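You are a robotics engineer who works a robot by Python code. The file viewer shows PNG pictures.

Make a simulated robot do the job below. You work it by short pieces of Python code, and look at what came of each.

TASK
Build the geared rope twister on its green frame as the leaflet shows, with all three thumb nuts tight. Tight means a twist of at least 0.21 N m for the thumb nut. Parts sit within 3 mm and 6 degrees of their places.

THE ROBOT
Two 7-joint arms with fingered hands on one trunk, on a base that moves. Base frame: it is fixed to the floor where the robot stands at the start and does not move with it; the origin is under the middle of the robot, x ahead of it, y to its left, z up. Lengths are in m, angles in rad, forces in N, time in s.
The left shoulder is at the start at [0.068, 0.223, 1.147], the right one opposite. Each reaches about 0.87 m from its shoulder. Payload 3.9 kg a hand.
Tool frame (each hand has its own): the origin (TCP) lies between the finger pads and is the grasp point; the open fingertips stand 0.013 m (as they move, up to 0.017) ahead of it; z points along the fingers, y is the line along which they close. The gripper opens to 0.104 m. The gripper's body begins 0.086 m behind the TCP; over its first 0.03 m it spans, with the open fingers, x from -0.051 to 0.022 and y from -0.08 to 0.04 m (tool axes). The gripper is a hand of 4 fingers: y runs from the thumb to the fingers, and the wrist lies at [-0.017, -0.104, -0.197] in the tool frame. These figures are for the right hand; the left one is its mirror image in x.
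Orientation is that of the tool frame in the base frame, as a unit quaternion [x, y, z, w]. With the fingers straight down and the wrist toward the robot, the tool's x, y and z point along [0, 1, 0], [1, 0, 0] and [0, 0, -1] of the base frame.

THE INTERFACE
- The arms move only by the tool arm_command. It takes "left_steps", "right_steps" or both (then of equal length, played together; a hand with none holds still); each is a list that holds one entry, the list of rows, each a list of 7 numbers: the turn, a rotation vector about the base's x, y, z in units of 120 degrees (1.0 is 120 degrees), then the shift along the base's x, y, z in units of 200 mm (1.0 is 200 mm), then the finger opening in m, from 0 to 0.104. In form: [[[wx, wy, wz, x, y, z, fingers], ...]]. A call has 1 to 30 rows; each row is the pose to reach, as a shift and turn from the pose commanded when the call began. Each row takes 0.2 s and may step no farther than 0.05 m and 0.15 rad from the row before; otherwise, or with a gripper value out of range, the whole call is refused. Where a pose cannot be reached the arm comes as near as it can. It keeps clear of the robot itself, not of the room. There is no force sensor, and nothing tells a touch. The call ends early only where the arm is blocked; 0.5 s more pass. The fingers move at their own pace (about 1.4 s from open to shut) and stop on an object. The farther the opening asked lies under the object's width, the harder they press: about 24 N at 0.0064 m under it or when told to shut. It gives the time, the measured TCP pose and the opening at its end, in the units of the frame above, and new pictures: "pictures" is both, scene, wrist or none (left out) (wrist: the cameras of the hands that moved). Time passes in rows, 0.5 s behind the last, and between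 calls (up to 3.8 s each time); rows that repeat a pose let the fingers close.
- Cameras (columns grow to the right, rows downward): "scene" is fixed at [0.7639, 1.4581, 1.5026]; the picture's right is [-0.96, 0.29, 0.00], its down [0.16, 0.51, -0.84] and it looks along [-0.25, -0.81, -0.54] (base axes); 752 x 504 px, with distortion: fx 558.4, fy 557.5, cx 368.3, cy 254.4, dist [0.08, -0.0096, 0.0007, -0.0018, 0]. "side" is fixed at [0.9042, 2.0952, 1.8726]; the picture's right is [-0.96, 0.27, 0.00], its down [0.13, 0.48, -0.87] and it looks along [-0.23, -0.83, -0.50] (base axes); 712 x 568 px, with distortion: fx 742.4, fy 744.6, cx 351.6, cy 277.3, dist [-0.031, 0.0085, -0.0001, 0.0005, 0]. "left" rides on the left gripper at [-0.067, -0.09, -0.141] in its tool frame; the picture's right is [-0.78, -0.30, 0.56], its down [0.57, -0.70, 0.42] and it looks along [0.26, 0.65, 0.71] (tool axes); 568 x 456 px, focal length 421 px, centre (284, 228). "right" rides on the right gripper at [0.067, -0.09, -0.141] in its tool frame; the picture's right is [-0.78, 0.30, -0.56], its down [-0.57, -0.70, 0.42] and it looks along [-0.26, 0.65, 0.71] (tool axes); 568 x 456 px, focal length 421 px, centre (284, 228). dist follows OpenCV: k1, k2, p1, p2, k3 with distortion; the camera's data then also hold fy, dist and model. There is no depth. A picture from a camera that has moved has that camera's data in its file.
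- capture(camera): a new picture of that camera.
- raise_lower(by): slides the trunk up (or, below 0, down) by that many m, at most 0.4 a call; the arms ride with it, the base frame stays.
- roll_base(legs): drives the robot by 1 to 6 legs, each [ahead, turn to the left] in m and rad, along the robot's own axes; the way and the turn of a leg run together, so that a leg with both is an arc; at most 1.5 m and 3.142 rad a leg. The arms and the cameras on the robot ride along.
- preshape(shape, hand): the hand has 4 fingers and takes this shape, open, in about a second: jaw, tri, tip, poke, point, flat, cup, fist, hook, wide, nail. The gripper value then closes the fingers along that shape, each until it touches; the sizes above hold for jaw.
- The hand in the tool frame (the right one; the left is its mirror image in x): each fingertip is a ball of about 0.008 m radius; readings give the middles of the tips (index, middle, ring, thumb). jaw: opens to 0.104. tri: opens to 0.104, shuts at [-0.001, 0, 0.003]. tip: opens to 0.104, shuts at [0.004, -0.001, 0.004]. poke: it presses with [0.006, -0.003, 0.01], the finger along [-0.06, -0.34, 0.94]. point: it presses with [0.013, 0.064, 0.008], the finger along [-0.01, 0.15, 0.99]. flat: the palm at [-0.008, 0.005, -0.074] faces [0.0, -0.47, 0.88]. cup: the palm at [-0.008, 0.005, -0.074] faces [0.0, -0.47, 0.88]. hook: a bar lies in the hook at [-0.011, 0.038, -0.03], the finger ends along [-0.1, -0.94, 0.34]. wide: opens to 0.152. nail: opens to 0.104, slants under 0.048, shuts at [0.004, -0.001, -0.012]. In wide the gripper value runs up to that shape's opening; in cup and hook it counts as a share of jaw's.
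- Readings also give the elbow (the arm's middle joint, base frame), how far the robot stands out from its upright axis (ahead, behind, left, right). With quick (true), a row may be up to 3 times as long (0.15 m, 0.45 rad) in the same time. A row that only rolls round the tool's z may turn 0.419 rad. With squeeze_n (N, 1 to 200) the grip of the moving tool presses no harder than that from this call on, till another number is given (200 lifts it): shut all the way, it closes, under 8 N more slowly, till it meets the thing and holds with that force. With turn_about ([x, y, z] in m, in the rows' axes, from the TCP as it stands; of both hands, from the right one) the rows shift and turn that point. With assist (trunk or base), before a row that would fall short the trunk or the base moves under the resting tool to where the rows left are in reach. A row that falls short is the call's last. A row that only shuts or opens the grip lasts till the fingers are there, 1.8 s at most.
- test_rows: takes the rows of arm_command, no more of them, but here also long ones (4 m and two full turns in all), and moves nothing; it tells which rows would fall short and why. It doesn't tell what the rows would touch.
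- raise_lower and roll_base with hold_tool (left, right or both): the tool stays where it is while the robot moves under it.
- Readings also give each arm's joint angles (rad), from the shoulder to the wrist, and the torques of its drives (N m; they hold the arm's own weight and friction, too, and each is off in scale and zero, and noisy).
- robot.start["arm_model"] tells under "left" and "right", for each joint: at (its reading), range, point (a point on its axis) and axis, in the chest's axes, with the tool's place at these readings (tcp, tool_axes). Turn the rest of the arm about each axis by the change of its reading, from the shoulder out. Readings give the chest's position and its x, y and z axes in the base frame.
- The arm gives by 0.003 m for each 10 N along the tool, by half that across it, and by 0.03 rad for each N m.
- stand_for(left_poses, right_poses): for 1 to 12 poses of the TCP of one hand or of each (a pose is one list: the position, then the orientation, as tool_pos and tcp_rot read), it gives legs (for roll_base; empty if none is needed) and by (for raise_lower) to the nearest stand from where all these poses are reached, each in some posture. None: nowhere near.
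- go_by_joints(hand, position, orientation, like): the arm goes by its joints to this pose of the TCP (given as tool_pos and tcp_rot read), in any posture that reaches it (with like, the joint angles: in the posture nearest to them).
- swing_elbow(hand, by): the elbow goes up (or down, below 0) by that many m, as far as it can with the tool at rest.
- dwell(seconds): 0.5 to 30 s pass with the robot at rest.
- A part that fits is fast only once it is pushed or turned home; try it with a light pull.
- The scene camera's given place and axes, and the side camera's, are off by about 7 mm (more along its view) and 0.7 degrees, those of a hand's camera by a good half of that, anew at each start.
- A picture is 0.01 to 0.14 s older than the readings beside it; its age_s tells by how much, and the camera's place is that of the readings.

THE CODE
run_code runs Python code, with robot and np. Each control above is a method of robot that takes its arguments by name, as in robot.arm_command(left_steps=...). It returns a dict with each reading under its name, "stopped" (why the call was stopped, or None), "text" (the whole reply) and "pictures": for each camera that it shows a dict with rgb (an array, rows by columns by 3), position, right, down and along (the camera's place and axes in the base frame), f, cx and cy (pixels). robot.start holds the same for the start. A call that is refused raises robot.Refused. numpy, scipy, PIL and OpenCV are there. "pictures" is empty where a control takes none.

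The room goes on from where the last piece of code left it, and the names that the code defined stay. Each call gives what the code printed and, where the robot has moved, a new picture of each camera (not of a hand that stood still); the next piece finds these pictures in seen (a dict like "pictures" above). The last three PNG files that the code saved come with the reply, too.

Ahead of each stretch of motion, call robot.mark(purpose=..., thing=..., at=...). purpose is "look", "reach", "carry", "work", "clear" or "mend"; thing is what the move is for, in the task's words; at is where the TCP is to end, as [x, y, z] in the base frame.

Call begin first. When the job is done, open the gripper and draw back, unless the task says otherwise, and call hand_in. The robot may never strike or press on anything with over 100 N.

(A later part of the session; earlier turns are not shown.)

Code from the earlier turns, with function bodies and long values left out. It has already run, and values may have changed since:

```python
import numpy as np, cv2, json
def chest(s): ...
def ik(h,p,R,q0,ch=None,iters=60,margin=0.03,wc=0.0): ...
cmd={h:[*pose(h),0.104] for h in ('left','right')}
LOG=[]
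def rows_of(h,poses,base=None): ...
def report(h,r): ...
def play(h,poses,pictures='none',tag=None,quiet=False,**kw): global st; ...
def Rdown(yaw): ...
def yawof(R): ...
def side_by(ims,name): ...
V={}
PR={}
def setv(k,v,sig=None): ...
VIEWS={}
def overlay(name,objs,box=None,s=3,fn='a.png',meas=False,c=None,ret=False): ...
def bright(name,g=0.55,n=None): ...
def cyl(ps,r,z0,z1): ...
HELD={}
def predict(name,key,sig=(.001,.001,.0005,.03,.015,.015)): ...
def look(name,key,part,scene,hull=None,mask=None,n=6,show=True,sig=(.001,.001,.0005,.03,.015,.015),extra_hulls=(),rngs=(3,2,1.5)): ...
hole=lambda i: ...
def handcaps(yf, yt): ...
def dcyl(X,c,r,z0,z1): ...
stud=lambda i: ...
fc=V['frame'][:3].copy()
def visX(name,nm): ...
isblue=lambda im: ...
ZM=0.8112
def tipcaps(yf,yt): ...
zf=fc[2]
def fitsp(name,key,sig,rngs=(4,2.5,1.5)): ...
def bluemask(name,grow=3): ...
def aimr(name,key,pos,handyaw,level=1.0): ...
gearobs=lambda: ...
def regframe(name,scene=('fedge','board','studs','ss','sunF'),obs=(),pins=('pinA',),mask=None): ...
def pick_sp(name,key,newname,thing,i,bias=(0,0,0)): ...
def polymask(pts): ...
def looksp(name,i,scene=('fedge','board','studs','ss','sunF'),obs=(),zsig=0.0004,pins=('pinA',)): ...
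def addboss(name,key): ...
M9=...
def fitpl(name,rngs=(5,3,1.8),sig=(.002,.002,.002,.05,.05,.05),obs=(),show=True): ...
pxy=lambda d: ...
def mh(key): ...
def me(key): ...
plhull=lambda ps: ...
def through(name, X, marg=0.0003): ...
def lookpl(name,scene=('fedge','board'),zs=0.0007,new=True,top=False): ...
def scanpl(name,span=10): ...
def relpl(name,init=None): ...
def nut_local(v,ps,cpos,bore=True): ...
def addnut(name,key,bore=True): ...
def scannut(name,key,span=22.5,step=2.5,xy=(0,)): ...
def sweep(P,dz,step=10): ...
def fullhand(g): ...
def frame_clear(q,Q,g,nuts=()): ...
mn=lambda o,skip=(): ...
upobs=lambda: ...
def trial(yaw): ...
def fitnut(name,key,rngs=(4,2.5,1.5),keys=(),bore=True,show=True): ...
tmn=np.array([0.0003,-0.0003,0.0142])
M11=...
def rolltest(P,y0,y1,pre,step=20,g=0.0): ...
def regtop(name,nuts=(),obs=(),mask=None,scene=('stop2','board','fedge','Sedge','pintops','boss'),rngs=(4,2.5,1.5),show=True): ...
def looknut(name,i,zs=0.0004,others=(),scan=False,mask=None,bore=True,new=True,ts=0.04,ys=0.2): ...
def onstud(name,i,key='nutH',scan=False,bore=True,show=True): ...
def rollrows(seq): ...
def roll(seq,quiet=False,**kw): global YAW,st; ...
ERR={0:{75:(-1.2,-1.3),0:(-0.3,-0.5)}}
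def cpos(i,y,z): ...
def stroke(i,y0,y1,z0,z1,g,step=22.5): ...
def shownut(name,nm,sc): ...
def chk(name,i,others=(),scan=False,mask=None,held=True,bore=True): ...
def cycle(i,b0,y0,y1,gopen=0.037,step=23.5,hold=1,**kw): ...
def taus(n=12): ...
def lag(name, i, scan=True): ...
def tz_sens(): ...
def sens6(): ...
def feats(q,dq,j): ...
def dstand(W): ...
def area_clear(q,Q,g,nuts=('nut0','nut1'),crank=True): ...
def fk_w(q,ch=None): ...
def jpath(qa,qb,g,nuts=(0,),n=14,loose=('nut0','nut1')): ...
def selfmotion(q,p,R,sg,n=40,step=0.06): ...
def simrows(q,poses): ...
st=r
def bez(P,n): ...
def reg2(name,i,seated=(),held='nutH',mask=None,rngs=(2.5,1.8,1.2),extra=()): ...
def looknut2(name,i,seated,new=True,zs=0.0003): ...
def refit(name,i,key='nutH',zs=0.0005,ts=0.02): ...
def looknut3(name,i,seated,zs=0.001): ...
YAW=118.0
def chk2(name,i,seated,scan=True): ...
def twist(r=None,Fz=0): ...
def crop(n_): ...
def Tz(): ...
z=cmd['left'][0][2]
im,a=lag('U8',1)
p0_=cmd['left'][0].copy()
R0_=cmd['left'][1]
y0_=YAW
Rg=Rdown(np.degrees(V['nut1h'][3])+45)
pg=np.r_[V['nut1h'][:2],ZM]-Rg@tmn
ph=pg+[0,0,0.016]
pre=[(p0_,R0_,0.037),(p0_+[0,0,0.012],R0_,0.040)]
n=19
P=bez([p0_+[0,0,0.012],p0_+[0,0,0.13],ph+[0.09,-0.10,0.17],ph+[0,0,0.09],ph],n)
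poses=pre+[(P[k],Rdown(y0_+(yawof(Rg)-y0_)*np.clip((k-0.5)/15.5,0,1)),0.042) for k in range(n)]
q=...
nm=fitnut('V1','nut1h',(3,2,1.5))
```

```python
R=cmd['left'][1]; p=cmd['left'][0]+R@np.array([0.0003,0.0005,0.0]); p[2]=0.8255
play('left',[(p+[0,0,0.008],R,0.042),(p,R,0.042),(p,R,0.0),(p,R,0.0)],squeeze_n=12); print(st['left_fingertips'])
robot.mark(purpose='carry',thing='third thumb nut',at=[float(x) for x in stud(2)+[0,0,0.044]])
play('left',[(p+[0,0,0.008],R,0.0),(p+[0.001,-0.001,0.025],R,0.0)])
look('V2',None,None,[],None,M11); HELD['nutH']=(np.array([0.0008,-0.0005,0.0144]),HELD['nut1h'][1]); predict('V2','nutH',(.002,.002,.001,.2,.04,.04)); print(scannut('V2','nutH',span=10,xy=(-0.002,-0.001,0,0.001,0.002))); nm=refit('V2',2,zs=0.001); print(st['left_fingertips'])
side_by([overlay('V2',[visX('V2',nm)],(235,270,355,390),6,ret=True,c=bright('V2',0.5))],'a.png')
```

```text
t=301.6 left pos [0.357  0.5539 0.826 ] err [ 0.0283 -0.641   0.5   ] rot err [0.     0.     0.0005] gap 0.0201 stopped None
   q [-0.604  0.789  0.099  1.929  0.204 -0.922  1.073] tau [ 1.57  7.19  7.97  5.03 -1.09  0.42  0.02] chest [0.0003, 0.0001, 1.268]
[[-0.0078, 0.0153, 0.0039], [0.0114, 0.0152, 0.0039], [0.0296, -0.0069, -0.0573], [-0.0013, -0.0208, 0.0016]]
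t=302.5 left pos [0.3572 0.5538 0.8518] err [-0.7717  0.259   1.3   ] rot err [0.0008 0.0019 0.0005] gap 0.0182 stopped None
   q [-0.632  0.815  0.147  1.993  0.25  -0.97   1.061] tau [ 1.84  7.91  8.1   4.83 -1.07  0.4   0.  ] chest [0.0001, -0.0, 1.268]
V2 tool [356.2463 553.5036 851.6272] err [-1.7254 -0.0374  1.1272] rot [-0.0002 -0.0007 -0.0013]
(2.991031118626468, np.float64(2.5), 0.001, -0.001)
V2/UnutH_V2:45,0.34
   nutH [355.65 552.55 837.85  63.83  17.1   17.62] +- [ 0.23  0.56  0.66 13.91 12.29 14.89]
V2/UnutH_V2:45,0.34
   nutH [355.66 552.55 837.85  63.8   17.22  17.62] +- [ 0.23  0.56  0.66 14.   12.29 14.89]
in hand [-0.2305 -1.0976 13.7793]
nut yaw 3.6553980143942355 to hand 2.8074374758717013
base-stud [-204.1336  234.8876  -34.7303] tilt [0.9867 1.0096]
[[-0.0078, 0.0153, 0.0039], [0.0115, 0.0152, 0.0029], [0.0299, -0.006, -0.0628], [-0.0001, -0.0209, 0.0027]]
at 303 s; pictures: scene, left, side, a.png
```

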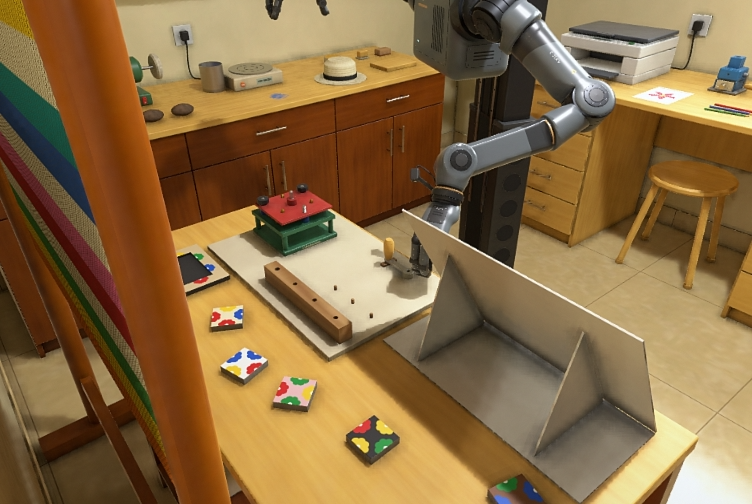

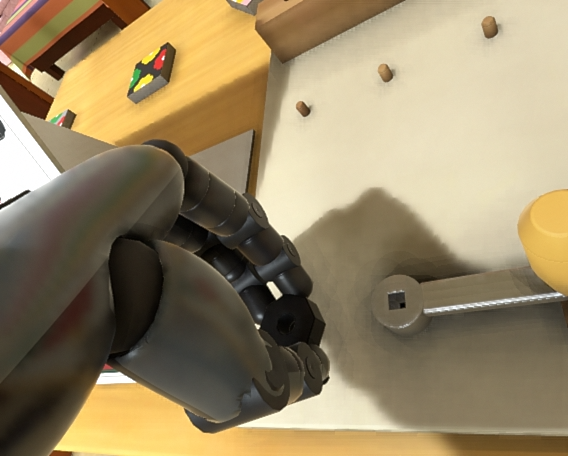

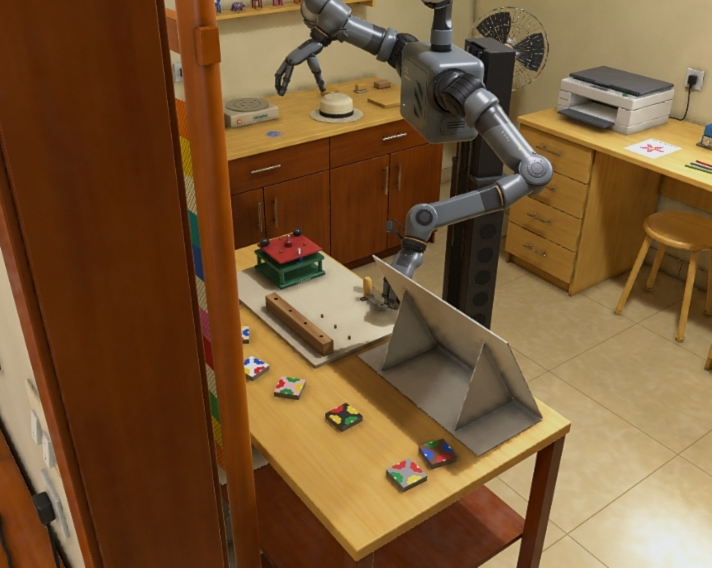

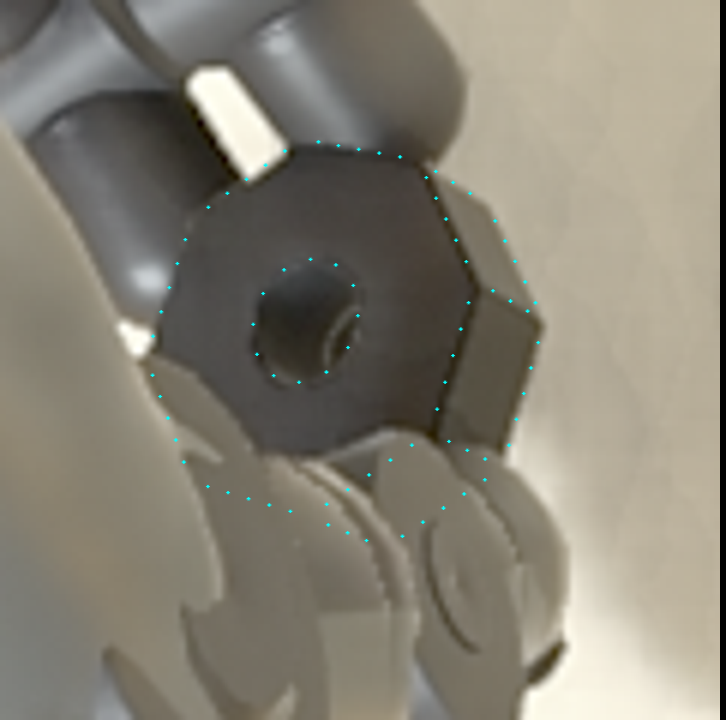

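```python
print(VIEWS['V1']['s']['left_fingertips'],[ (r['left_finger_gap'],r['left_fingertips']) for h,tag,c,r in LOG[-5:-4]])
def clearL(y,zz,yf,yt):
    X,rs=handcaps(yf,yt); W=stud(2)+[0,0,zz]+X@Rdown(y).T
    o={'boss':dcyl(W,fc,0.012,zf,zf+0.0385),'shaft':dcyl(W,fc,0.005,zf,zf+0.056)}
    for i in range(3): o[f'p{i}']=dcyl(W,hole(i),0.004,zf,zf+0.0325)
    k=min(o,key=lambda k:(o[k]-rs).min()); j=(o[k]-rs).argmin(); return round(float((o[k]-rs).min()*1000),1),k,int(j//8)
for y in list(range(190,-61,-10)):
    print(y,'shut',clearL(y,0.039,0.0165,0.021),clearL(y,0.043,0.0165,0.021),'open34',clearL(y,0.039,0.025,0.026),clearL(y,0.043,0.025,0.026))
```

```text
[[-0.0088, 0.0286, 0.0045], [0.0111, 0.0284, 0.0042], [0.03, -0.0068, -0.0541], [0.0003, -0.0283, 0.0031]] [(0.0173, [[-0.0082, 0.0146, 0.0037], [0.0112, 0.0148, 0.0028], [0.0303, -0.005, -0.0643], [-0.0017, -0.0176, 0.0027]])]
190 shut (15.9, 'p1', 4) (17.7, 'p1', 4) open34 (15.5, 'p1', 3) (16.6, 'p1', 3)
180 shut (15.7, 'p2', 10) (18.1, 'p2', 9) open34 (13.2, 'p2', 9) (14.6, 'p2', 9)
170 shut (13.2, 'p2', 10) (16.3, 'p2', 10) open34 (10.7, 'p2', 9) (12.4, 'p2', 9)
160 shut (12.0, 'p2', 10) (15.2, 'p2', 10) open34 (9.6, 'p2', 9) (11.7, 'p2', 9)
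150 shut (12.4, 'p2', 10) (15.5, 'p2', 10) open34 (10.2, 'p2', 10) (12.5, 'p2', 9)
140 shut (12.5, 'boss', 10) (14.8, 'boss', 10) open34 (11.0, 'boss', 10) (12.3, 'boss', 9)
130 shut (8.8, 'boss', 10) (11.4, 'boss', 10) open34 (6.7, 'boss', 10) (8.7, 'boss', 9)
120 shut (6.1, 'boss', 10) (7.7, 'shaft', 10) open34 (3.8, 'boss', 10) (4.6, 'shaft', 10)
110 shut (4.5, 'shaft', 10) (5.4, 'shaft', 10) open34 (1.3, 'shaft', 10) (1.9, 'shaft', 10)
100 shut (4.1, 'shaft', 10) (5.4, 'shaft', 10) open34 (1.1, 'shaft', 10) (2.0, 'shaft', 10)
90 shut (6.3, 'shaft', 10) (7.7, 'shaft', 10) open34 (3.9, 'shaft', 10) (5.0, 'shaft', 10)
80 shut (9.6, 'boss', 10) (11.5, 'shaft', 10) open34 (8.1, 'boss', 10) (9.8, 'shaft', 10)
70 shut (13.6, 'p1', 10) (15.8, 'boss', 10) open34 (11.1, 'p1', 9) (12.7, 'p1', 9)
60 shut (12.1, 'p1', 10) (15.3, 'p1', 10) open34 (9.7, 'p1', 9) (11.7, 'p1', 9)
50 shut (12.2, 'p1', 10) (15.4, 'p1', 10) open34 (9.9, 'p1', 10) (12.2, 'p1', 9)
40 shut (13.7, 'p1', 10) (16.7, 'p1', 10) open34 (11.8, 'p1', 10) (14.2, 'p1', 9)
30 shut (15.9, 'p2', 1) (17.7, 'p2', 1) open34 (15.3, 'p1', 10) (16.6, 'p2', 0)
20 shut (10.8, 'p2', 1) (13.1, 'p2', 1) open34 (10.5, 'p2', 0) (12.3, 'p2', 0)
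10 shut (7.1, 'p2', 1) (9.7, 'p2', 1) open34 (5.3, 'p2', 1) (8.5, 'p2', 1)
0 shut (5.4, 'p2', 1) (8.3, 'p2', 1) open34 (2.4, 'p2', 1) (6.1, 'p2', 1)
-10 shut (6.3, 'p2', 1) (9.1, 'p2', 1) open34 (2.5, 'p2', 1) (6.3, 'p2', 1)
-20 shut (8.6, 'p2', 4) (11.0, 'boss', 1) open34 (4.9, 'p2', 4) (8.1, 'p2', 4)
-30 shut (4.5, 'boss', 1) (6.1, 'boss', 1) open34 (2.3, 'p2', 4) (5.6, 'boss', 1)
-40 shut (0.5, 'boss', 1) (2.7, 'boss', 1) open34 (-2.1, 'boss', 1) (1.0, 'boss', 1)
-50 shut (-2.7, 'shaft', 1) (-1.1, 'shaft', 1) open34 (-5.2, 'shaft', 1) (-4.3, 'shaft', 1)
-60 shut (-3.4, 'shaft', 1) (-1.3, 'shaft', 1) open34 (-7.2, 'shaft', 1) (-5.7, 'shaft', 1)
at 303 s; pictures: none, as the robot has not moved
```

```python
cp_,cR_=chest(st); P=stud(2)+[0,0,0.042]
for dz in (0,0.05,0.08):
    ch=(cp_+[0,0,dz],cR_); q_,e=ik('left',P,Rdown(-25),np.array([0.1,0.55,-0.02,1.8,0.7,-1.3,-0.2]),ch); print('dz',dz)
    for y in range(-25,211,5):
        q_,e=ik('left',P,Rdown(y),q_,ch)
        if (y+25)%20==0 or e>3e-4: print(y,q_.round(2),round(e,4),fk_w(q_,ch)[2][3].round(2))
        if e>3e-4: break
for y in (90,100,110,120): print(y,[clearL(y,zz,0.0265,0.0265) for zz in (0.043,0.047,0.051,0.055)])
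for y in (-25,-15,-5,5): print(y,[clearL(y,zz,0.0265,0.0265) for zz in (0.039,0.043,0.047)])
```

```text
dz 0
-25 [ 0.11  0.54 -0.01  1.87  0.72 -1.29 -0.22] 0.0 [0.13 0.37 1.03]
-5 [ 0.08  0.44 -0.05  1.92  0.39 -1.3   0.14] 0.0 [0.12 0.34 1.01]
15 [ 0.09  0.33 -0.09  1.91  0.07 -1.36  0.47] 0.0 [0.13 0.31 1.  ]
35 [ 0.13  0.23 -0.12  1.84 -0.21 -1.48  0.78] 0.0 [0.14 0.28 0.99]
55 [ 0.21  0.14 -0.13  1.73 -0.41 -1.62  1.06] 0.0 [0.16 0.26 0.99]
75 [ 0.31  0.06 -0.09  1.59 -0.55 -1.77  1.33] 0.0 [0.19 0.23 1.  ]
95 [ 0.43  0.   -0.02  1.42 -0.63 -1.92  1.6 ] 0.0 [0.22 0.21 1.02]
115 [ 0.6  -0.13  0.23  1.21 -0.82 -1.98  1.82] 0.0 [0.25 0.17 1.04]
135 [ 0.83 -0.23  0.66  1.   -1.07 -1.98  2.07] 0.0 [0.29 0.14 1.09]
155 [ 1.07 -0.22  1.1   0.8  -1.26 -1.98  2.38] 0.0 [0.33 0.14 1.13]
175 [ 1.24 -0.11  1.49  0.64 -1.39 -1.98  2.72] 0.0 [0.35 0.16 1.17]
195 [ 1.32 -0.05  1.69  0.66 -1.38 -1.98  2.97] 0.0088 [0.36 0.17 1.19]
dz 0.05
-25 [ 0.08  0.51 -0.05  1.78  0.7  -1.18 -0.28] 0.0 [0.12 0.36 1.07]
-5 [ 0.04  0.39 -0.07  1.82  0.35 -1.17  0.09] 0.0 [0.11 0.33 1.05]
15 [ 0.05  0.25 -0.08  1.8   0.   -1.23  0.43] 0.0 [0.11 0.29 1.04]
35 [ 0.09  0.13 -0.09  1.73 -0.29 -1.33  0.75] 0.0 [0.13 0.26 1.03]
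55 [ 0.17  0.04 -0.07  1.62 -0.51 -1.46  1.06] 0.0 [0.15 0.23 1.04]
75 [ 0.27 -0.03 -0.02  1.48 -0.65 -1.61  1.35] 0.0 [0.18 0.21 1.05]
95 [ 0.41 -0.08  0.06  1.3  -0.72 -1.77  1.63] 0.0 [0.21 0.19 1.06]
115 [ 0.55 -0.1   0.18  1.12 -0.73 -1.9   1.93] 0.0 [0.25 0.18 1.09]
135 [ 0.73 -0.12  0.4   0.91 -0.76 -1.98  2.22] 0.0 [0.28 0.17 1.12]
155 [ 0.94 -0.12  0.79  0.68 -0.91 -1.98  2.51] 0.0 [0.32 0.17 1.16]
175 [ 1.09 -0.02  1.07  0.48 -0.94 -1.98  2.85] 0.0 [0.34 0.19 1.2 ]
185 [ 1.26  0.03  1.84  0.41 -1.56 -1.85  2.97] 0.0023 [0.36 0.2  1.23]
dz 0.08
-25 [ 0.07  0.49 -0.08  1.71  0.69 -1.11 -0.31] 0.0 [0.12 0.36 1.09]
-5 [ 0.03  0.36 -0.08  1.75  0.32 -1.1   0.06] 0.0 [0.11 0.32 1.08]
15 [ 0.04  0.21 -0.07  1.73 -0.03 -1.15  0.41] 0.0 [0.11 0.28 1.07]
35 [ 0.08  0.08 -0.06  1.66 -0.34 -1.23  0.74] 0.0 [0.12 0.24 1.06]
55 [ 0.16 -0.01 -0.03  1.54 -0.56 -1.36  1.06] 0.0 [0.15 0.22 1.07]
75 [ 0.27 -0.08  0.03  1.4  -0.7  -1.52  1.37] 0.0 [0.17 0.2  1.08]
95 [ 0.4  -0.11  0.11  1.23 -0.77 -1.68  1.66] 0.0 [0.21 0.18 1.09]
115 [ 0.56 -0.12  0.23  1.03 -0.77 -1.81  1.96] 0.0 [0.25 0.18 1.12]
135 [ 0.72 -0.09  0.37  0.82 -0.71 -1.92  2.28] 0.0 [0.28 0.18 1.15]
155 [ 0.88 -0.03  0.51  0.59 -0.61 -1.96  2.62] 0.0 [0.32 0.19 1.18]
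175 [ 1.02  0.09  0.64  0.34 -0.47 -1.94  2.97] 0.0 [0.34 0.22 1.22]
180 [ 1.2   0.07  1.8   0.28 -1.55 -1.8   2.97] 0.0034 [0.36 0.22 1.24]
90 [(4.8, 'shaft', 10), (5.9, 'shaft', 10), (7.0, 'shaft', 10), (8.8, 'shaft', 10)]
100 [(1.7, 'shaft', 10), (2.7, 'shaft', 10), (4.0, 'shaft', 10), (6.2, 'shaft', 10)]
110 [(1.5, 'shaft', 10), (2.2, 'shaft', 10), (3.6, 'shaft', 10), (5.7, 'shaft', 10)]
120 [(4.3, 'shaft', 10), (4.5, 'shaft', 10), (5.7, 'shaft', 10), (7.6, 'shaft', 10)]
-25 [(2.8, 'p2', 4), (6.5, 'p2', 4), (9.5, 'boss', 0)]
-15 [(3.4, 'p2', 1), (6.9, 'p2', 1), (10.7, 'p2', 1)]
-5 [(1.9, 'p2', 1), (5.8, 'p2', 1), (9.5, 'p2', 0)]
5 [(3.3, 'p2', 1), (6.9, 'p2', 0), (10.0, 'p2', 0)]
at 303 s; pictures: none, as the robot has not moved
```

```python
r=robot.raise_lower(by=0.07); st=r; cmd['left'][0]=cmd['left'][0]+[0,0,0.07]
if 'right' in cmd: cmd['right'][0]=cmd['right'][0]+[0,0,0.07]
report('left',r)
t_,Q=HELD['nutH']; t_=np.array([0.0001,-0.0009,0.0142]); HELD['nutH']=(t_,Q); Y0=155.0; Rh=Rdown(Y0); ph=stud(2)+[0.0008,0.0015,0.0403+0.004]-Rh@t_
p0_=cmd['left'][0]; n=14; P=bez([p0_,p0_+[0.05,-0.06,0.06],ph+[-0.025,0.03,0.07],ph],n); y0_=yawof(cmd['left'][1])
poses=[(P[k],Rdown(y0_+(Y0-y0_)*np.clip((k+0.9)/13.2,0,1)),0.0) for k in range(n)]
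q=np.array(st['left_joint angles'])
for (p,R,g),(q,e) in zip(poses,simrows(q,poses)): print(p.round(3),round(yawof(R)),mn(frame_clear(p,R,0.025,(0,1))),mn(area_clear(p,R,0.025,())),q.round(2),fk_w(q)[2][3].round(2))
tr=robot.test_rows(left_steps=rows_of('left',poses))['text']; print(tr)
if 'every row is in reach' in tr:
    play('left',poses)
    look('V3','nutH',None,[],lambda ps:cyl(ps,0.014,0,0.015),M11); sc=regtop('V3',['nutH','nutN','nutF'],rngs=(6,3,1.5)); predict('V3','nutH'); sc=reg2('V3',2,['nutN','nutF']); predict('V3','nutH'); nm=refit('V3',2); shownut('V3',nm,sc)
```

```text
t=303.9 left pos [0.3572 0.5553 0.9201] err [-0.7717  1.759  -0.4   ] rot err [0.     0.     0.0005] gap 0.0182 stopped None
   q [-0.634  0.824  0.145  1.995  0.253 -0.969  1.068] tau [ 0.95  7.73  8.33  5.12 -1.03  0.36 -0.04] chest [0.0002, 0.0002, 1.3372]
[0.366 0.544 0.929] 53 (217.4, 'plate') (58.8, 'stand') [-0.57  0.78  0.12  2.02  0.18 -1.12  1.18] [-0.05  0.42  1.16]
[0.377 0.531 0.939] 62 (206.3, 'plate') (70.4, 'knob') [-0.48  0.75  0.08  2.03  0.11 -1.29  1.3 ] [-0.03  0.42  1.14]
[0.39  0.516 0.948] 70 (197.8, 'plate') (65.7, 'knob') [-0.38  0.71  0.03  2.03  0.06 -1.46  1.41] [-0.01  0.41  1.13]
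[0.406 0.498 0.957] 78 (183.7, 'plate') (68.2, 'knob') [-0.27  0.68 -0.02  2.01  0.01 -1.63  1.52] [0.02 0.4  1.11]
[0.423 0.478 0.964] 86 (161.6, 'plate') (75.6, 'knob') [-0.14  0.63 -0.07  1.96 -0.04 -1.79  1.63] [0.06 0.39 1.1 ]
[0.441 0.457 0.97 ] 95 (140.3, 'plate') (82.9, 'knob') [-0.02  0.57 -0.12  1.89 -0.07 -1.93  1.74] [0.09 0.38 1.09]
[0.46  0.435 0.973] 103 (120.9, 'plate') (89.5, 'knob') [ 0.13  0.25  0.02  1.73 -0.41 -1.97  1.62] [0.14 0.29 1.06]
[0.479 0.413 0.975] 111 (101.5, 'plate') (100.8, 'knob') [ 0.28  0.04  0.17  1.58 -0.68 -1.96  1.62] [0.18 0.23 1.07]
[0.497 0.392 0.974] 119 (82.6, 's2') (112.3, 'knob') [ 0.42 -0.07  0.28  1.44 -0.81 -1.97  1.72] [0.22 0.2  1.08]
[0.515 0.372 0.971] 128 (60.9, 's2') (125.4, 'knob') [ 0.56 -0.15  0.43  1.28 -0.93 -1.98  1.85] [0.24 0.17 1.11]
[0.531 0.353 0.964] 136 (43.0, 's2') (139.4, 'knob') [ 0.7  -0.19  0.58  1.12 -1.   -1.98  2.02] [0.27 0.16 1.13]
[0.544 0.338 0.955] 144 (29.8, 's2') (150.2, 'knob') [ 0.82 -0.19  0.72  0.95 -1.02 -1.98  2.21] [0.29 0.15 1.15]
[0.554 0.327 0.943] 153 (19.7, 's2') (157.1, 'knob') [ 0.92 -0.15  0.82  0.78 -1.   -1.98  2.41] [0.31 0.16 1.17]
[0.56  0.32  0.931] 155 (13.9, 's2') (159.1, 'knob') [ 0.96 -0.12  0.84  0.67 -0.96 -1.95  2.51] [0.32 0.17 1.18]
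every row is in reach
left fingertips at the last pose, as now bent (base frame): [[0.548, 0.334, 0.928], [0.541, 0.317, 0.929], [0.551, 0.291, 0.996], [0.578, 0.312, 0.928]]
t=307.3 left pos [0.5584 0.32   0.9335] err [-1.4168  0.364   2.4221] rot err [ 0.0034  0.0021 -0.0012] gap 0.0181 stopped None
   q [ 0.906 -0.093  0.682  0.689 -0.813 -2.     2.531] tau [17.9   2.49 -2.82  6.24 -1.07 -0.35 -0.04] chest [0.0011, -0.001, 1.3385]
V3 tool [559.3199 318.1374 932.8536] err [-0.4968 -1.4986  1.7757] rot [ 0.0017  0.0023 -0.0017]
V3/Sedge:12,0.45 V3/pintops:10,0.95 V3/BplS_V3:19,0.70
   d_V3 [ 0.04  0.16  0.81 -1.71 -0.61 -3.08] +- [0.32 0.33 0.35 1.61 1.64 1.61]
tool err [-1.1519 -1.3343  1.2027]
V3/Sedge:13,0.29 V3/pintops:11,0.39 V3/fedge:6,0.14 V3/st_V3:9,0.25
   d_V3 [-0.15 -0.13 -0.28 -0.2  -0.05 -0.99] +- [0.31 0.32 0.26 1.63 1.49 1.53]
tool err [-0.4822 -1.4759  2.145 ]
V3/UnutH_V3:48,0.37
   nutH [ 559.94  318.27  918.97 1943.23  -20.91   -2.14] +- [ 0.4   0.18  0.44 13.67 12.83 11.38]
V3/UnutH_V3:48,0.39
   nutH [ 559.93  318.31  918.98 1941.73  -18.44   -4.13] +- [ 0.4   0.18  0.44 13.78 13.1  10.87]
in hand [-0.3871 -0.5171 14.2401]
nut yaw 111.25296551132246 to hand 1.3967992021171085
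base-stud [ 0.1431  0.6418 46.4036] tilt [-1.0564 -0.2368]
at 307 s; pictures: scene, right, left, side, a.png
```

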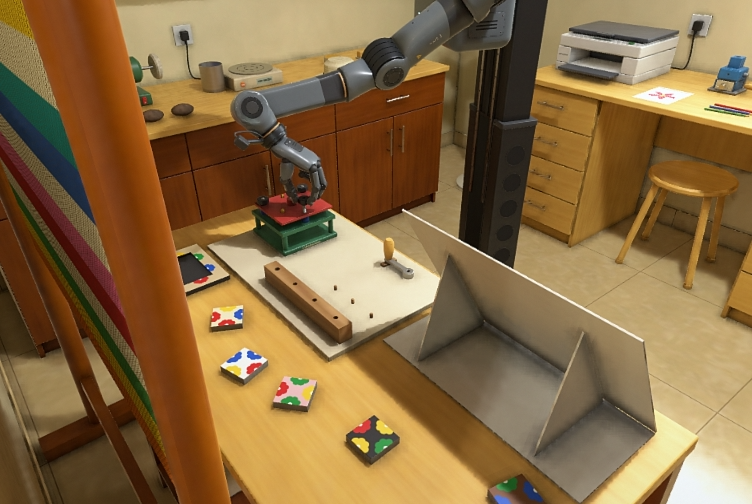

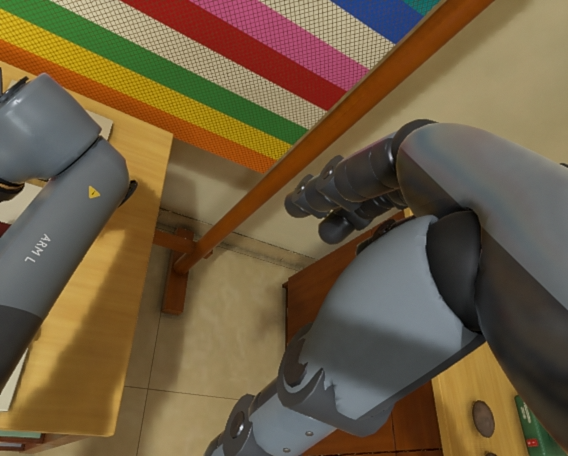

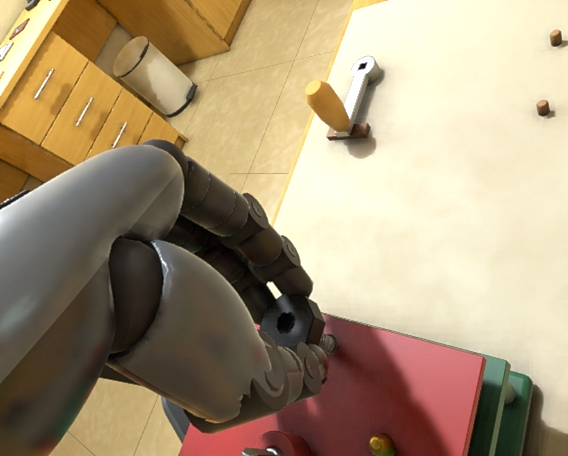

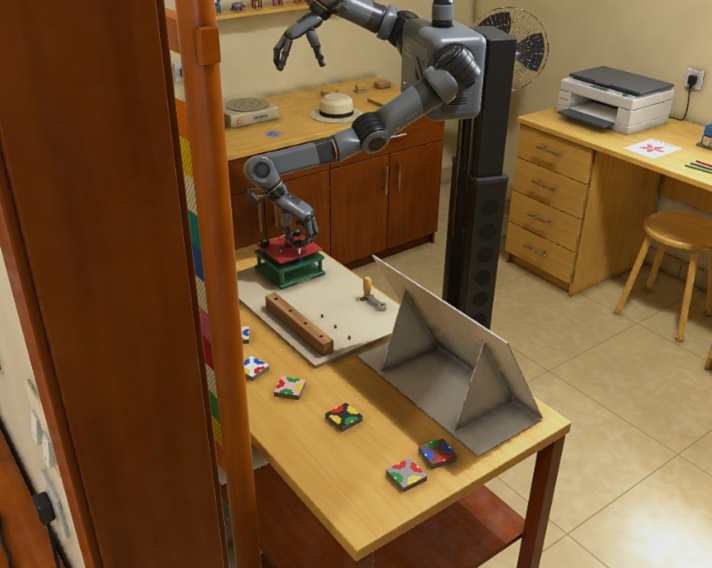

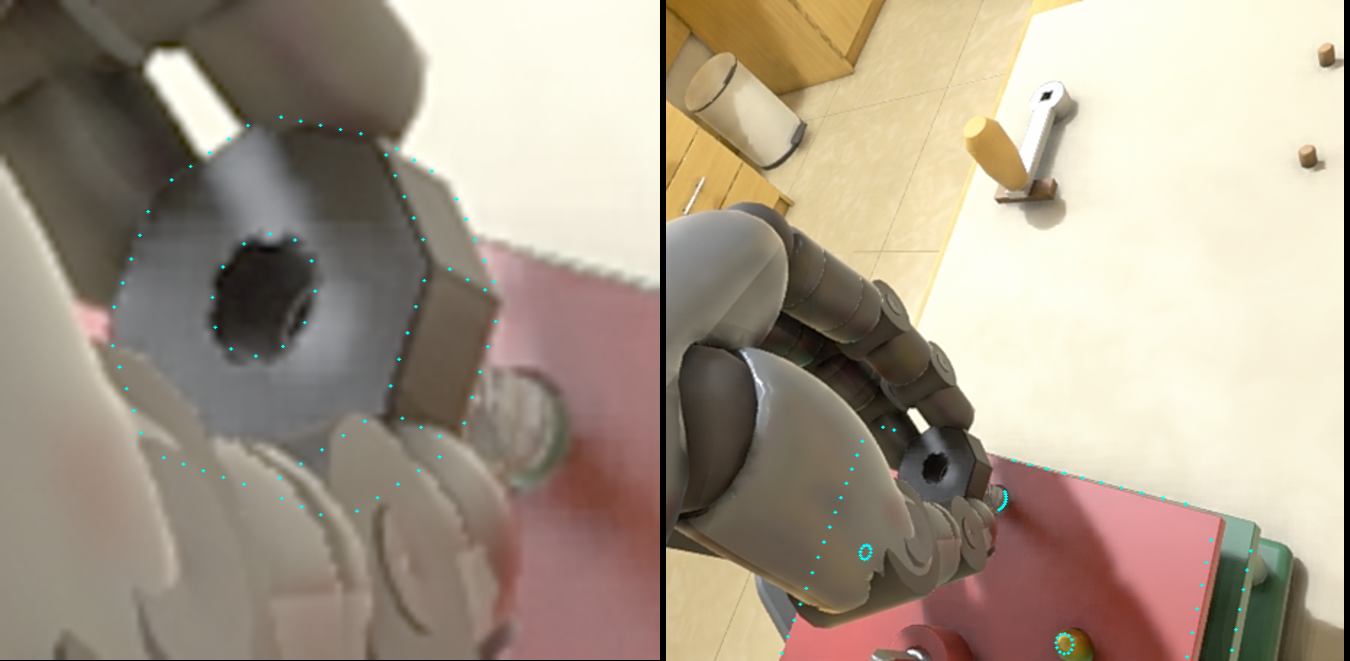

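```python
p=cmd['left'][0]+[-0.0002,-0.0002,-0.0045]; R=cmd['left'][1]
play('left',[(p,R,0.0)])
def looknut4(name,i,seated,zs=0.0005):
    look(name,'nutH',None,[],lambda ps:cyl(ps,0.014,0,0.015),M11); sc=regtop(name,['nutH']+seated,rngs=(6,3,1.5),show=False); predict(name,'nutH'); sc=reg2(name,i,seated); predict(name,'nutH'); nm=refit(name,i,zs=zs); shownut(name,nm,sc); print(twist())
looknut4('V4',2,['nutN','nutF'])
```

```text
t=307.9 left pos [0.5593 0.3202 0.9275] err [-0.3168  0.764   0.9221] rot err [-0.0015  0.0061 -0.0028] gap 0.0182 stopped None
   q [ 0.908 -0.089  0.684  0.672 -0.808 -1.988  2.536] tau [18.74  3.42 -2.53  6.12 -1.17 -0.39  0.02] chest [0.0012, -0.001, 1.3384]
V4 tool [558.495  316.8339 928.0021] err [-1.1218 -2.6021  1.4242] rot [-0.0014  0.0003 -0.0019]
tool err [-1.7151 -1.7259  0.3813]
V4/Sedge:18,0.24 V4/pintops:8,0.48 V4/fedge:2,0.56
   d_V4 [ 0.39 -0.21  0.62 -1.14 -0.04  0.01] +- [0.32 0.32 0.3  1.66 1.59 1.67]
tool err [-1.5081 -2.016   0.9066]
V4/UnutH_V4:46,0.36
   nutH [ 558.92  317.83  913.24 1975.79  -19.52   -2.78] +- [ 0.4   0.19  0.44 14.07 13.94 10.58]
V4/UnutH_V4:46,0.37
   nutH [ 558.92  317.83  913.24 1975.72  -19.53   -2.78] +- [ 0.4   0.19  0.44 14.07 13.9  10.57]
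in hand [-0.7305 -0.5652 14.2466]
nut yaw 113.20051182506128 to hand 3.3454193633610316
base-stud [-0.8719  0.1662 40.659 ] tilt [-1.1191 -0.1592]
('res', array([-0.05, -0.02,  0.01]), 'Fx,Fy,Tz', array([-0.12,  0.25,  0.  ]))
at 308 s; pictures: scene, left, side, a.png
```

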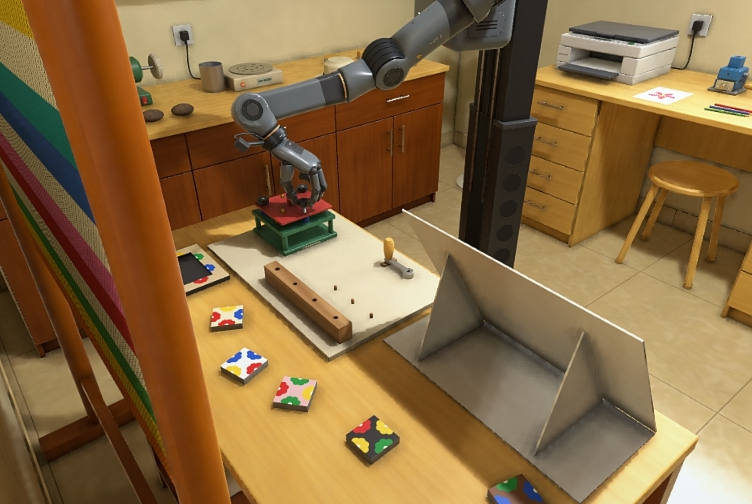

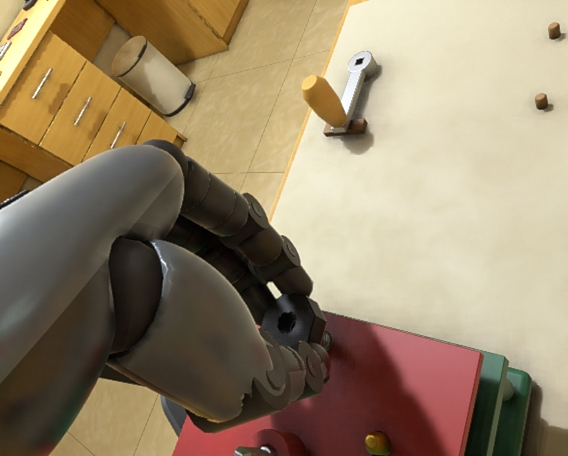

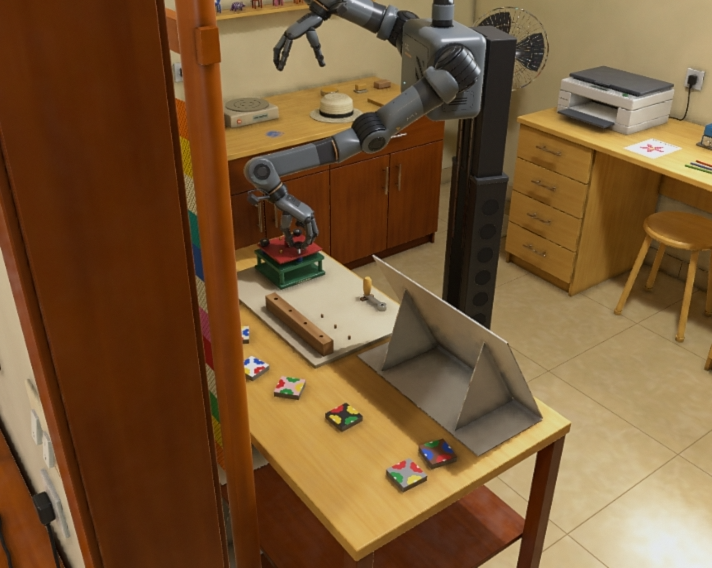

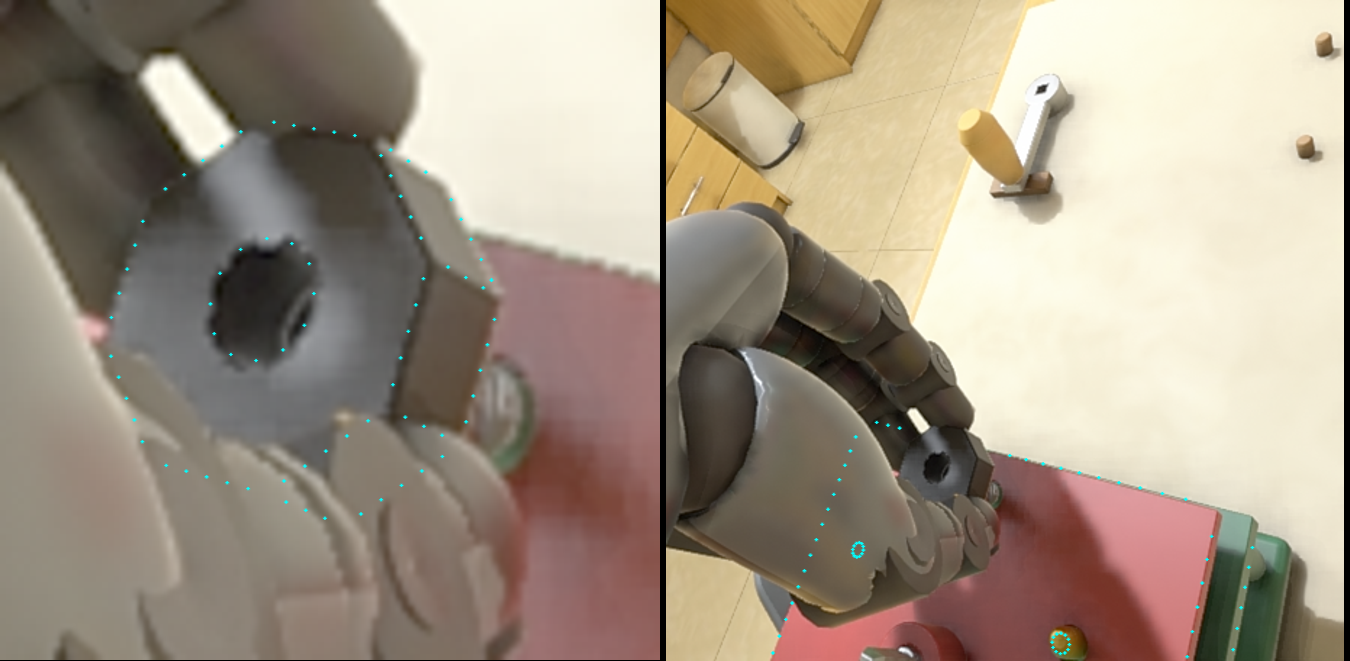

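```python
p=cmd['left'][0]+[0.0006,0.0001,0]
play('left',[(p+[0,0,-0.0008],R,0.0),(p+[0,0,-0.003],R,0.0),(p+[0,0,-0.0055],R,0.0)])
looknut4('V5',2,['nutN','nutF'],zs=0.001); print(st['left_fingertips'])
```

```text
t=308.9 left pos [0.5604 0.3197 0.9202] err [ 0.1832  0.164  -0.8779] rot err [-0.0021  0.0034 -0.0028] gap 0.0182 stopped None
   q [ 0.88  -0.054  0.569  0.661 -0.686 -2.     2.571] tau [18.58  3.64 -1.94  6.22 -1.22 -0.25  0.06] chest [0.0015, 0.0005, 1.337]
V5 tool [560.4504 318.2945 922.4647] err [ 0.2337 -1.2416  1.3868] rot [-0.0016 -0.0001 -0.0018]
tool err [-1.3703 -1.2373  0.7236]
V5/Sedge:13,0.24 V5/pintops:9,0.45 V5/fedge:5,0.12
   d_V5 [-0.6  -0.11 -0.06 -0.29  0.36 -0.75] +- [0.32 0.31 0.28 1.67 1.55 1.68]
tool err [-0.2108 -1.5079  1.8772]
V5/UnutH_V5:45,0.48
   nutH [ 560.65  318.72  908.74 1952.15  -14.63    3.9 ] +- [ 0.6   0.22  0.71 14.95 13.96 11.17]
V5/UnutH_V5:45,0.39
   nutH [ 560.59  318.8   908.69 1946.27  -11.78    5.31] +- [ 0.6   0.22  0.71 14.25 13.6  11.1 ]
in hand [-0.978  -0.1966 14.2602]
nut yaw 111.51279242920761 to hand 1.6466556139263702
base-stud [ 0.804   1.135  36.1151] tilt [-0.6751  0.3042]
('res', array([-0.11,  0.14,  0.05]), 'Fx,Fy,Tz', array([0.6 , 0.62, 0.03]))
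[[-0.0078, 0.0153, 0.0039], [0.011, 0.0144, 0.0041], [0.0303, -0.0039, -0.0656], [-0.0011, -0.0201, 0.0032]]
at 309 s; pictures: scene, left, side, a.png
```

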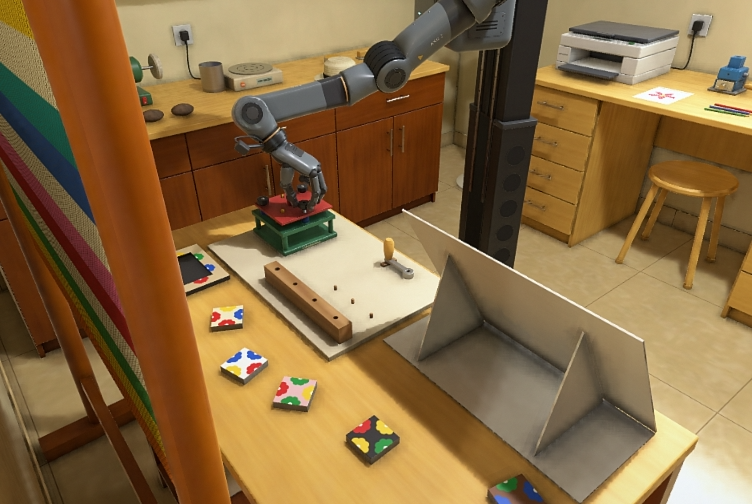

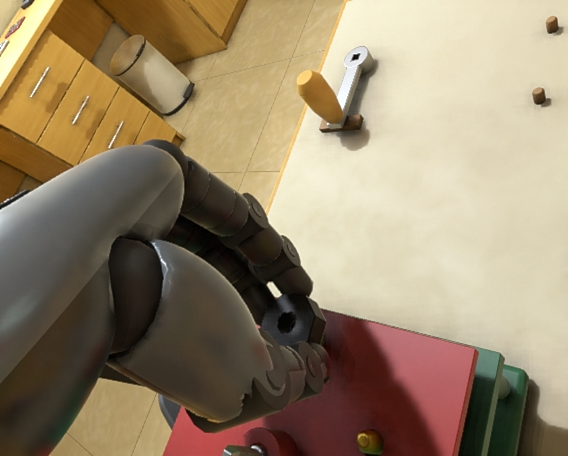

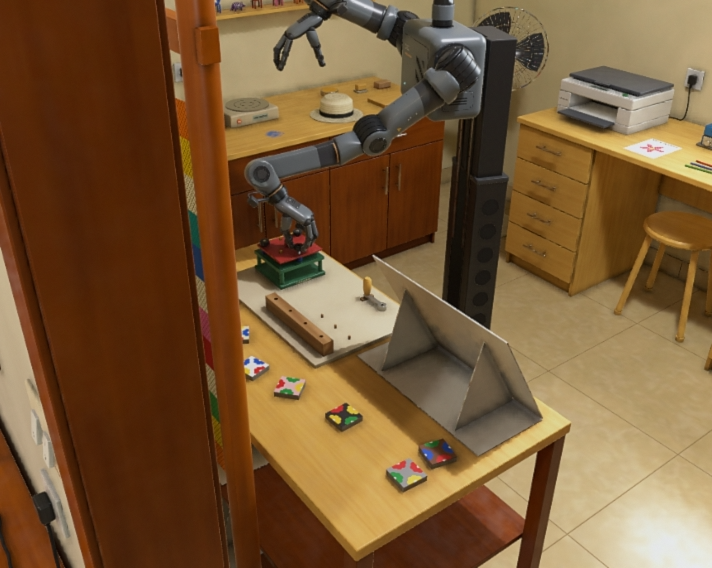

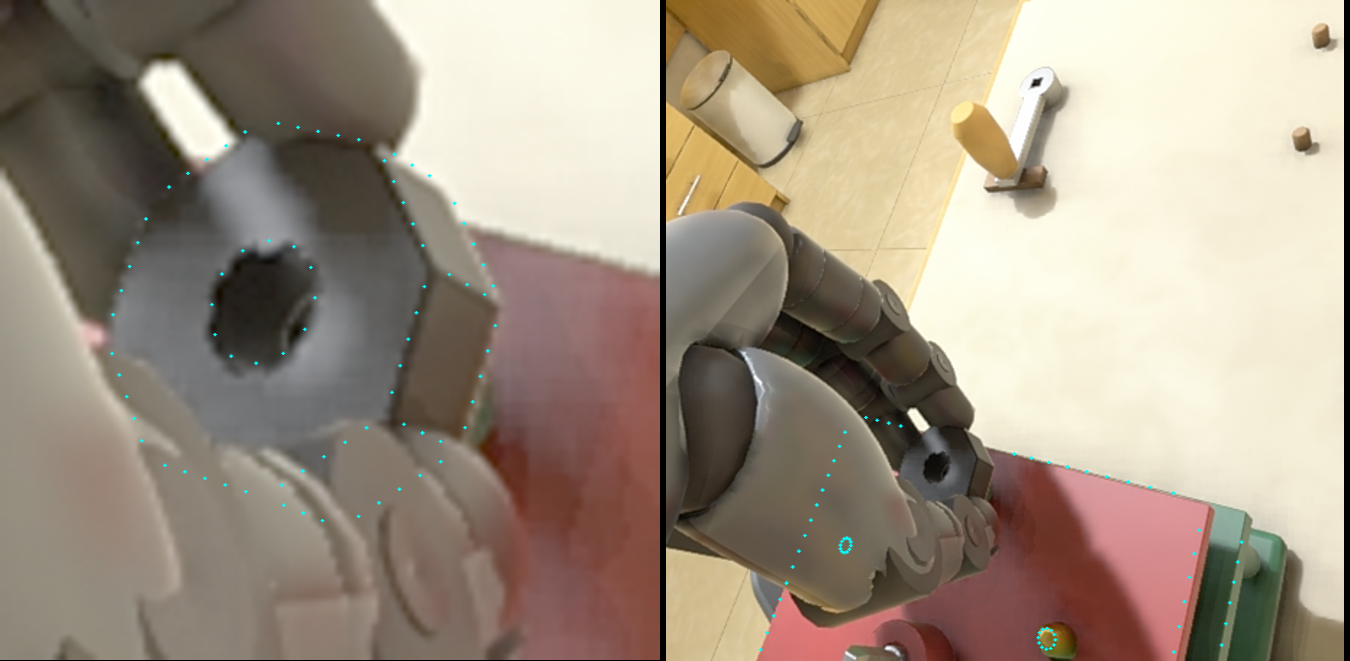

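```python
YAW=155.0; print(yawof(cmd['left'][1]))
inh=np.array([-0.0003,-0.0006,0.0143]); ERR[2]={155:(-0.8,-1.4),60:(-0.9,-1.0),0:(-0.6,-0.3),-25:(-0.4,-0.2)}
robot.mark(purpose='work',thing='third thumb nut',at=[float(x) for x in stud(2)+[0,0,0.039]])
seq=[(cpos(2,155,z_),155.0,0.0) for z_ in (0.9185,0.9160,0.9141)]+stroke(2,155,65,0.9141,0.9139,0.0,18)
print(robot.test_rows(left_steps=rollrows(seq+stroke(2,65,-25,0.9139,0.9136,0.0,22.5)))['text'])
roll(seq); print(twist())
chk2('V6',2,['nutN','nutF'])
```

```text
155.0
every row is in reach
left fingertips at the last pose, as now bent (base frame): [[0.572, 0.305, 0.91], [0.579, 0.322, 0.91], [0.569, 0.348, 0.979], [0.542, 0.326, 0.911]]
t=310.9 left pos [0.5612 0.3187 0.9149] err [ 0.5334 -0.6566  1.    ] rot err [ 0.0082  0.0002 -0.0032] gap 0.0174 stopped None
   q [ 0.208  0.229 -0.255  1.546 -0.368 -1.581  1.396] tau [10.67  2.29  3.49  6.47 -1.02  0.41 -0.04] chest [-0.0002, 0.0, 1.3375]
('res', array([ 0.39,  0.13, -0.05]), 'Fx,Fy,Tz', array([-0.33, -2.31, -0.06]))
V6 tool [559.8291 319.432  914.7754] err [-0.8375  0.0754  0.8754] rot [ 0.0074  0.0005 -0.0034]
tool err [-1.849  -0.3933  1.794 ]
V6/Sedge:11,0.89 V6/pintops:16,0.73 V6/UnutF_V6:21,0.81
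   d_V6 [-0.04 -0.05 -0.99  1.49  0.45 -0.64] +- [0.3  0.28 0.21 1.59 1.68 1.24]
tool err [-1.1377 -0.661   1.6122]
V6/UnutH_V6:52,0.51
   nutH [560.18 317.73 901.47 420.76  -5.45   6.29] +- [ 0.13  0.24  0.33 14.45  7.11  8.04]
in hand [-1.0709 -0.6715 14.0333]
nut yaw 24.107795946637417 to hand 4.270701723858501
V6 base [ 0.39  0.06 28.89] tilt [-0.3  0.4]
[[-0.009, 0.0147, 0.0039], [0.0106, 0.0143, 0.0037], [0.0303, -0.0039, -0.0656], [-0.0011, -0.0201, 0.0032]]
at 311 s; pictures: scene, left, side, a.png
```

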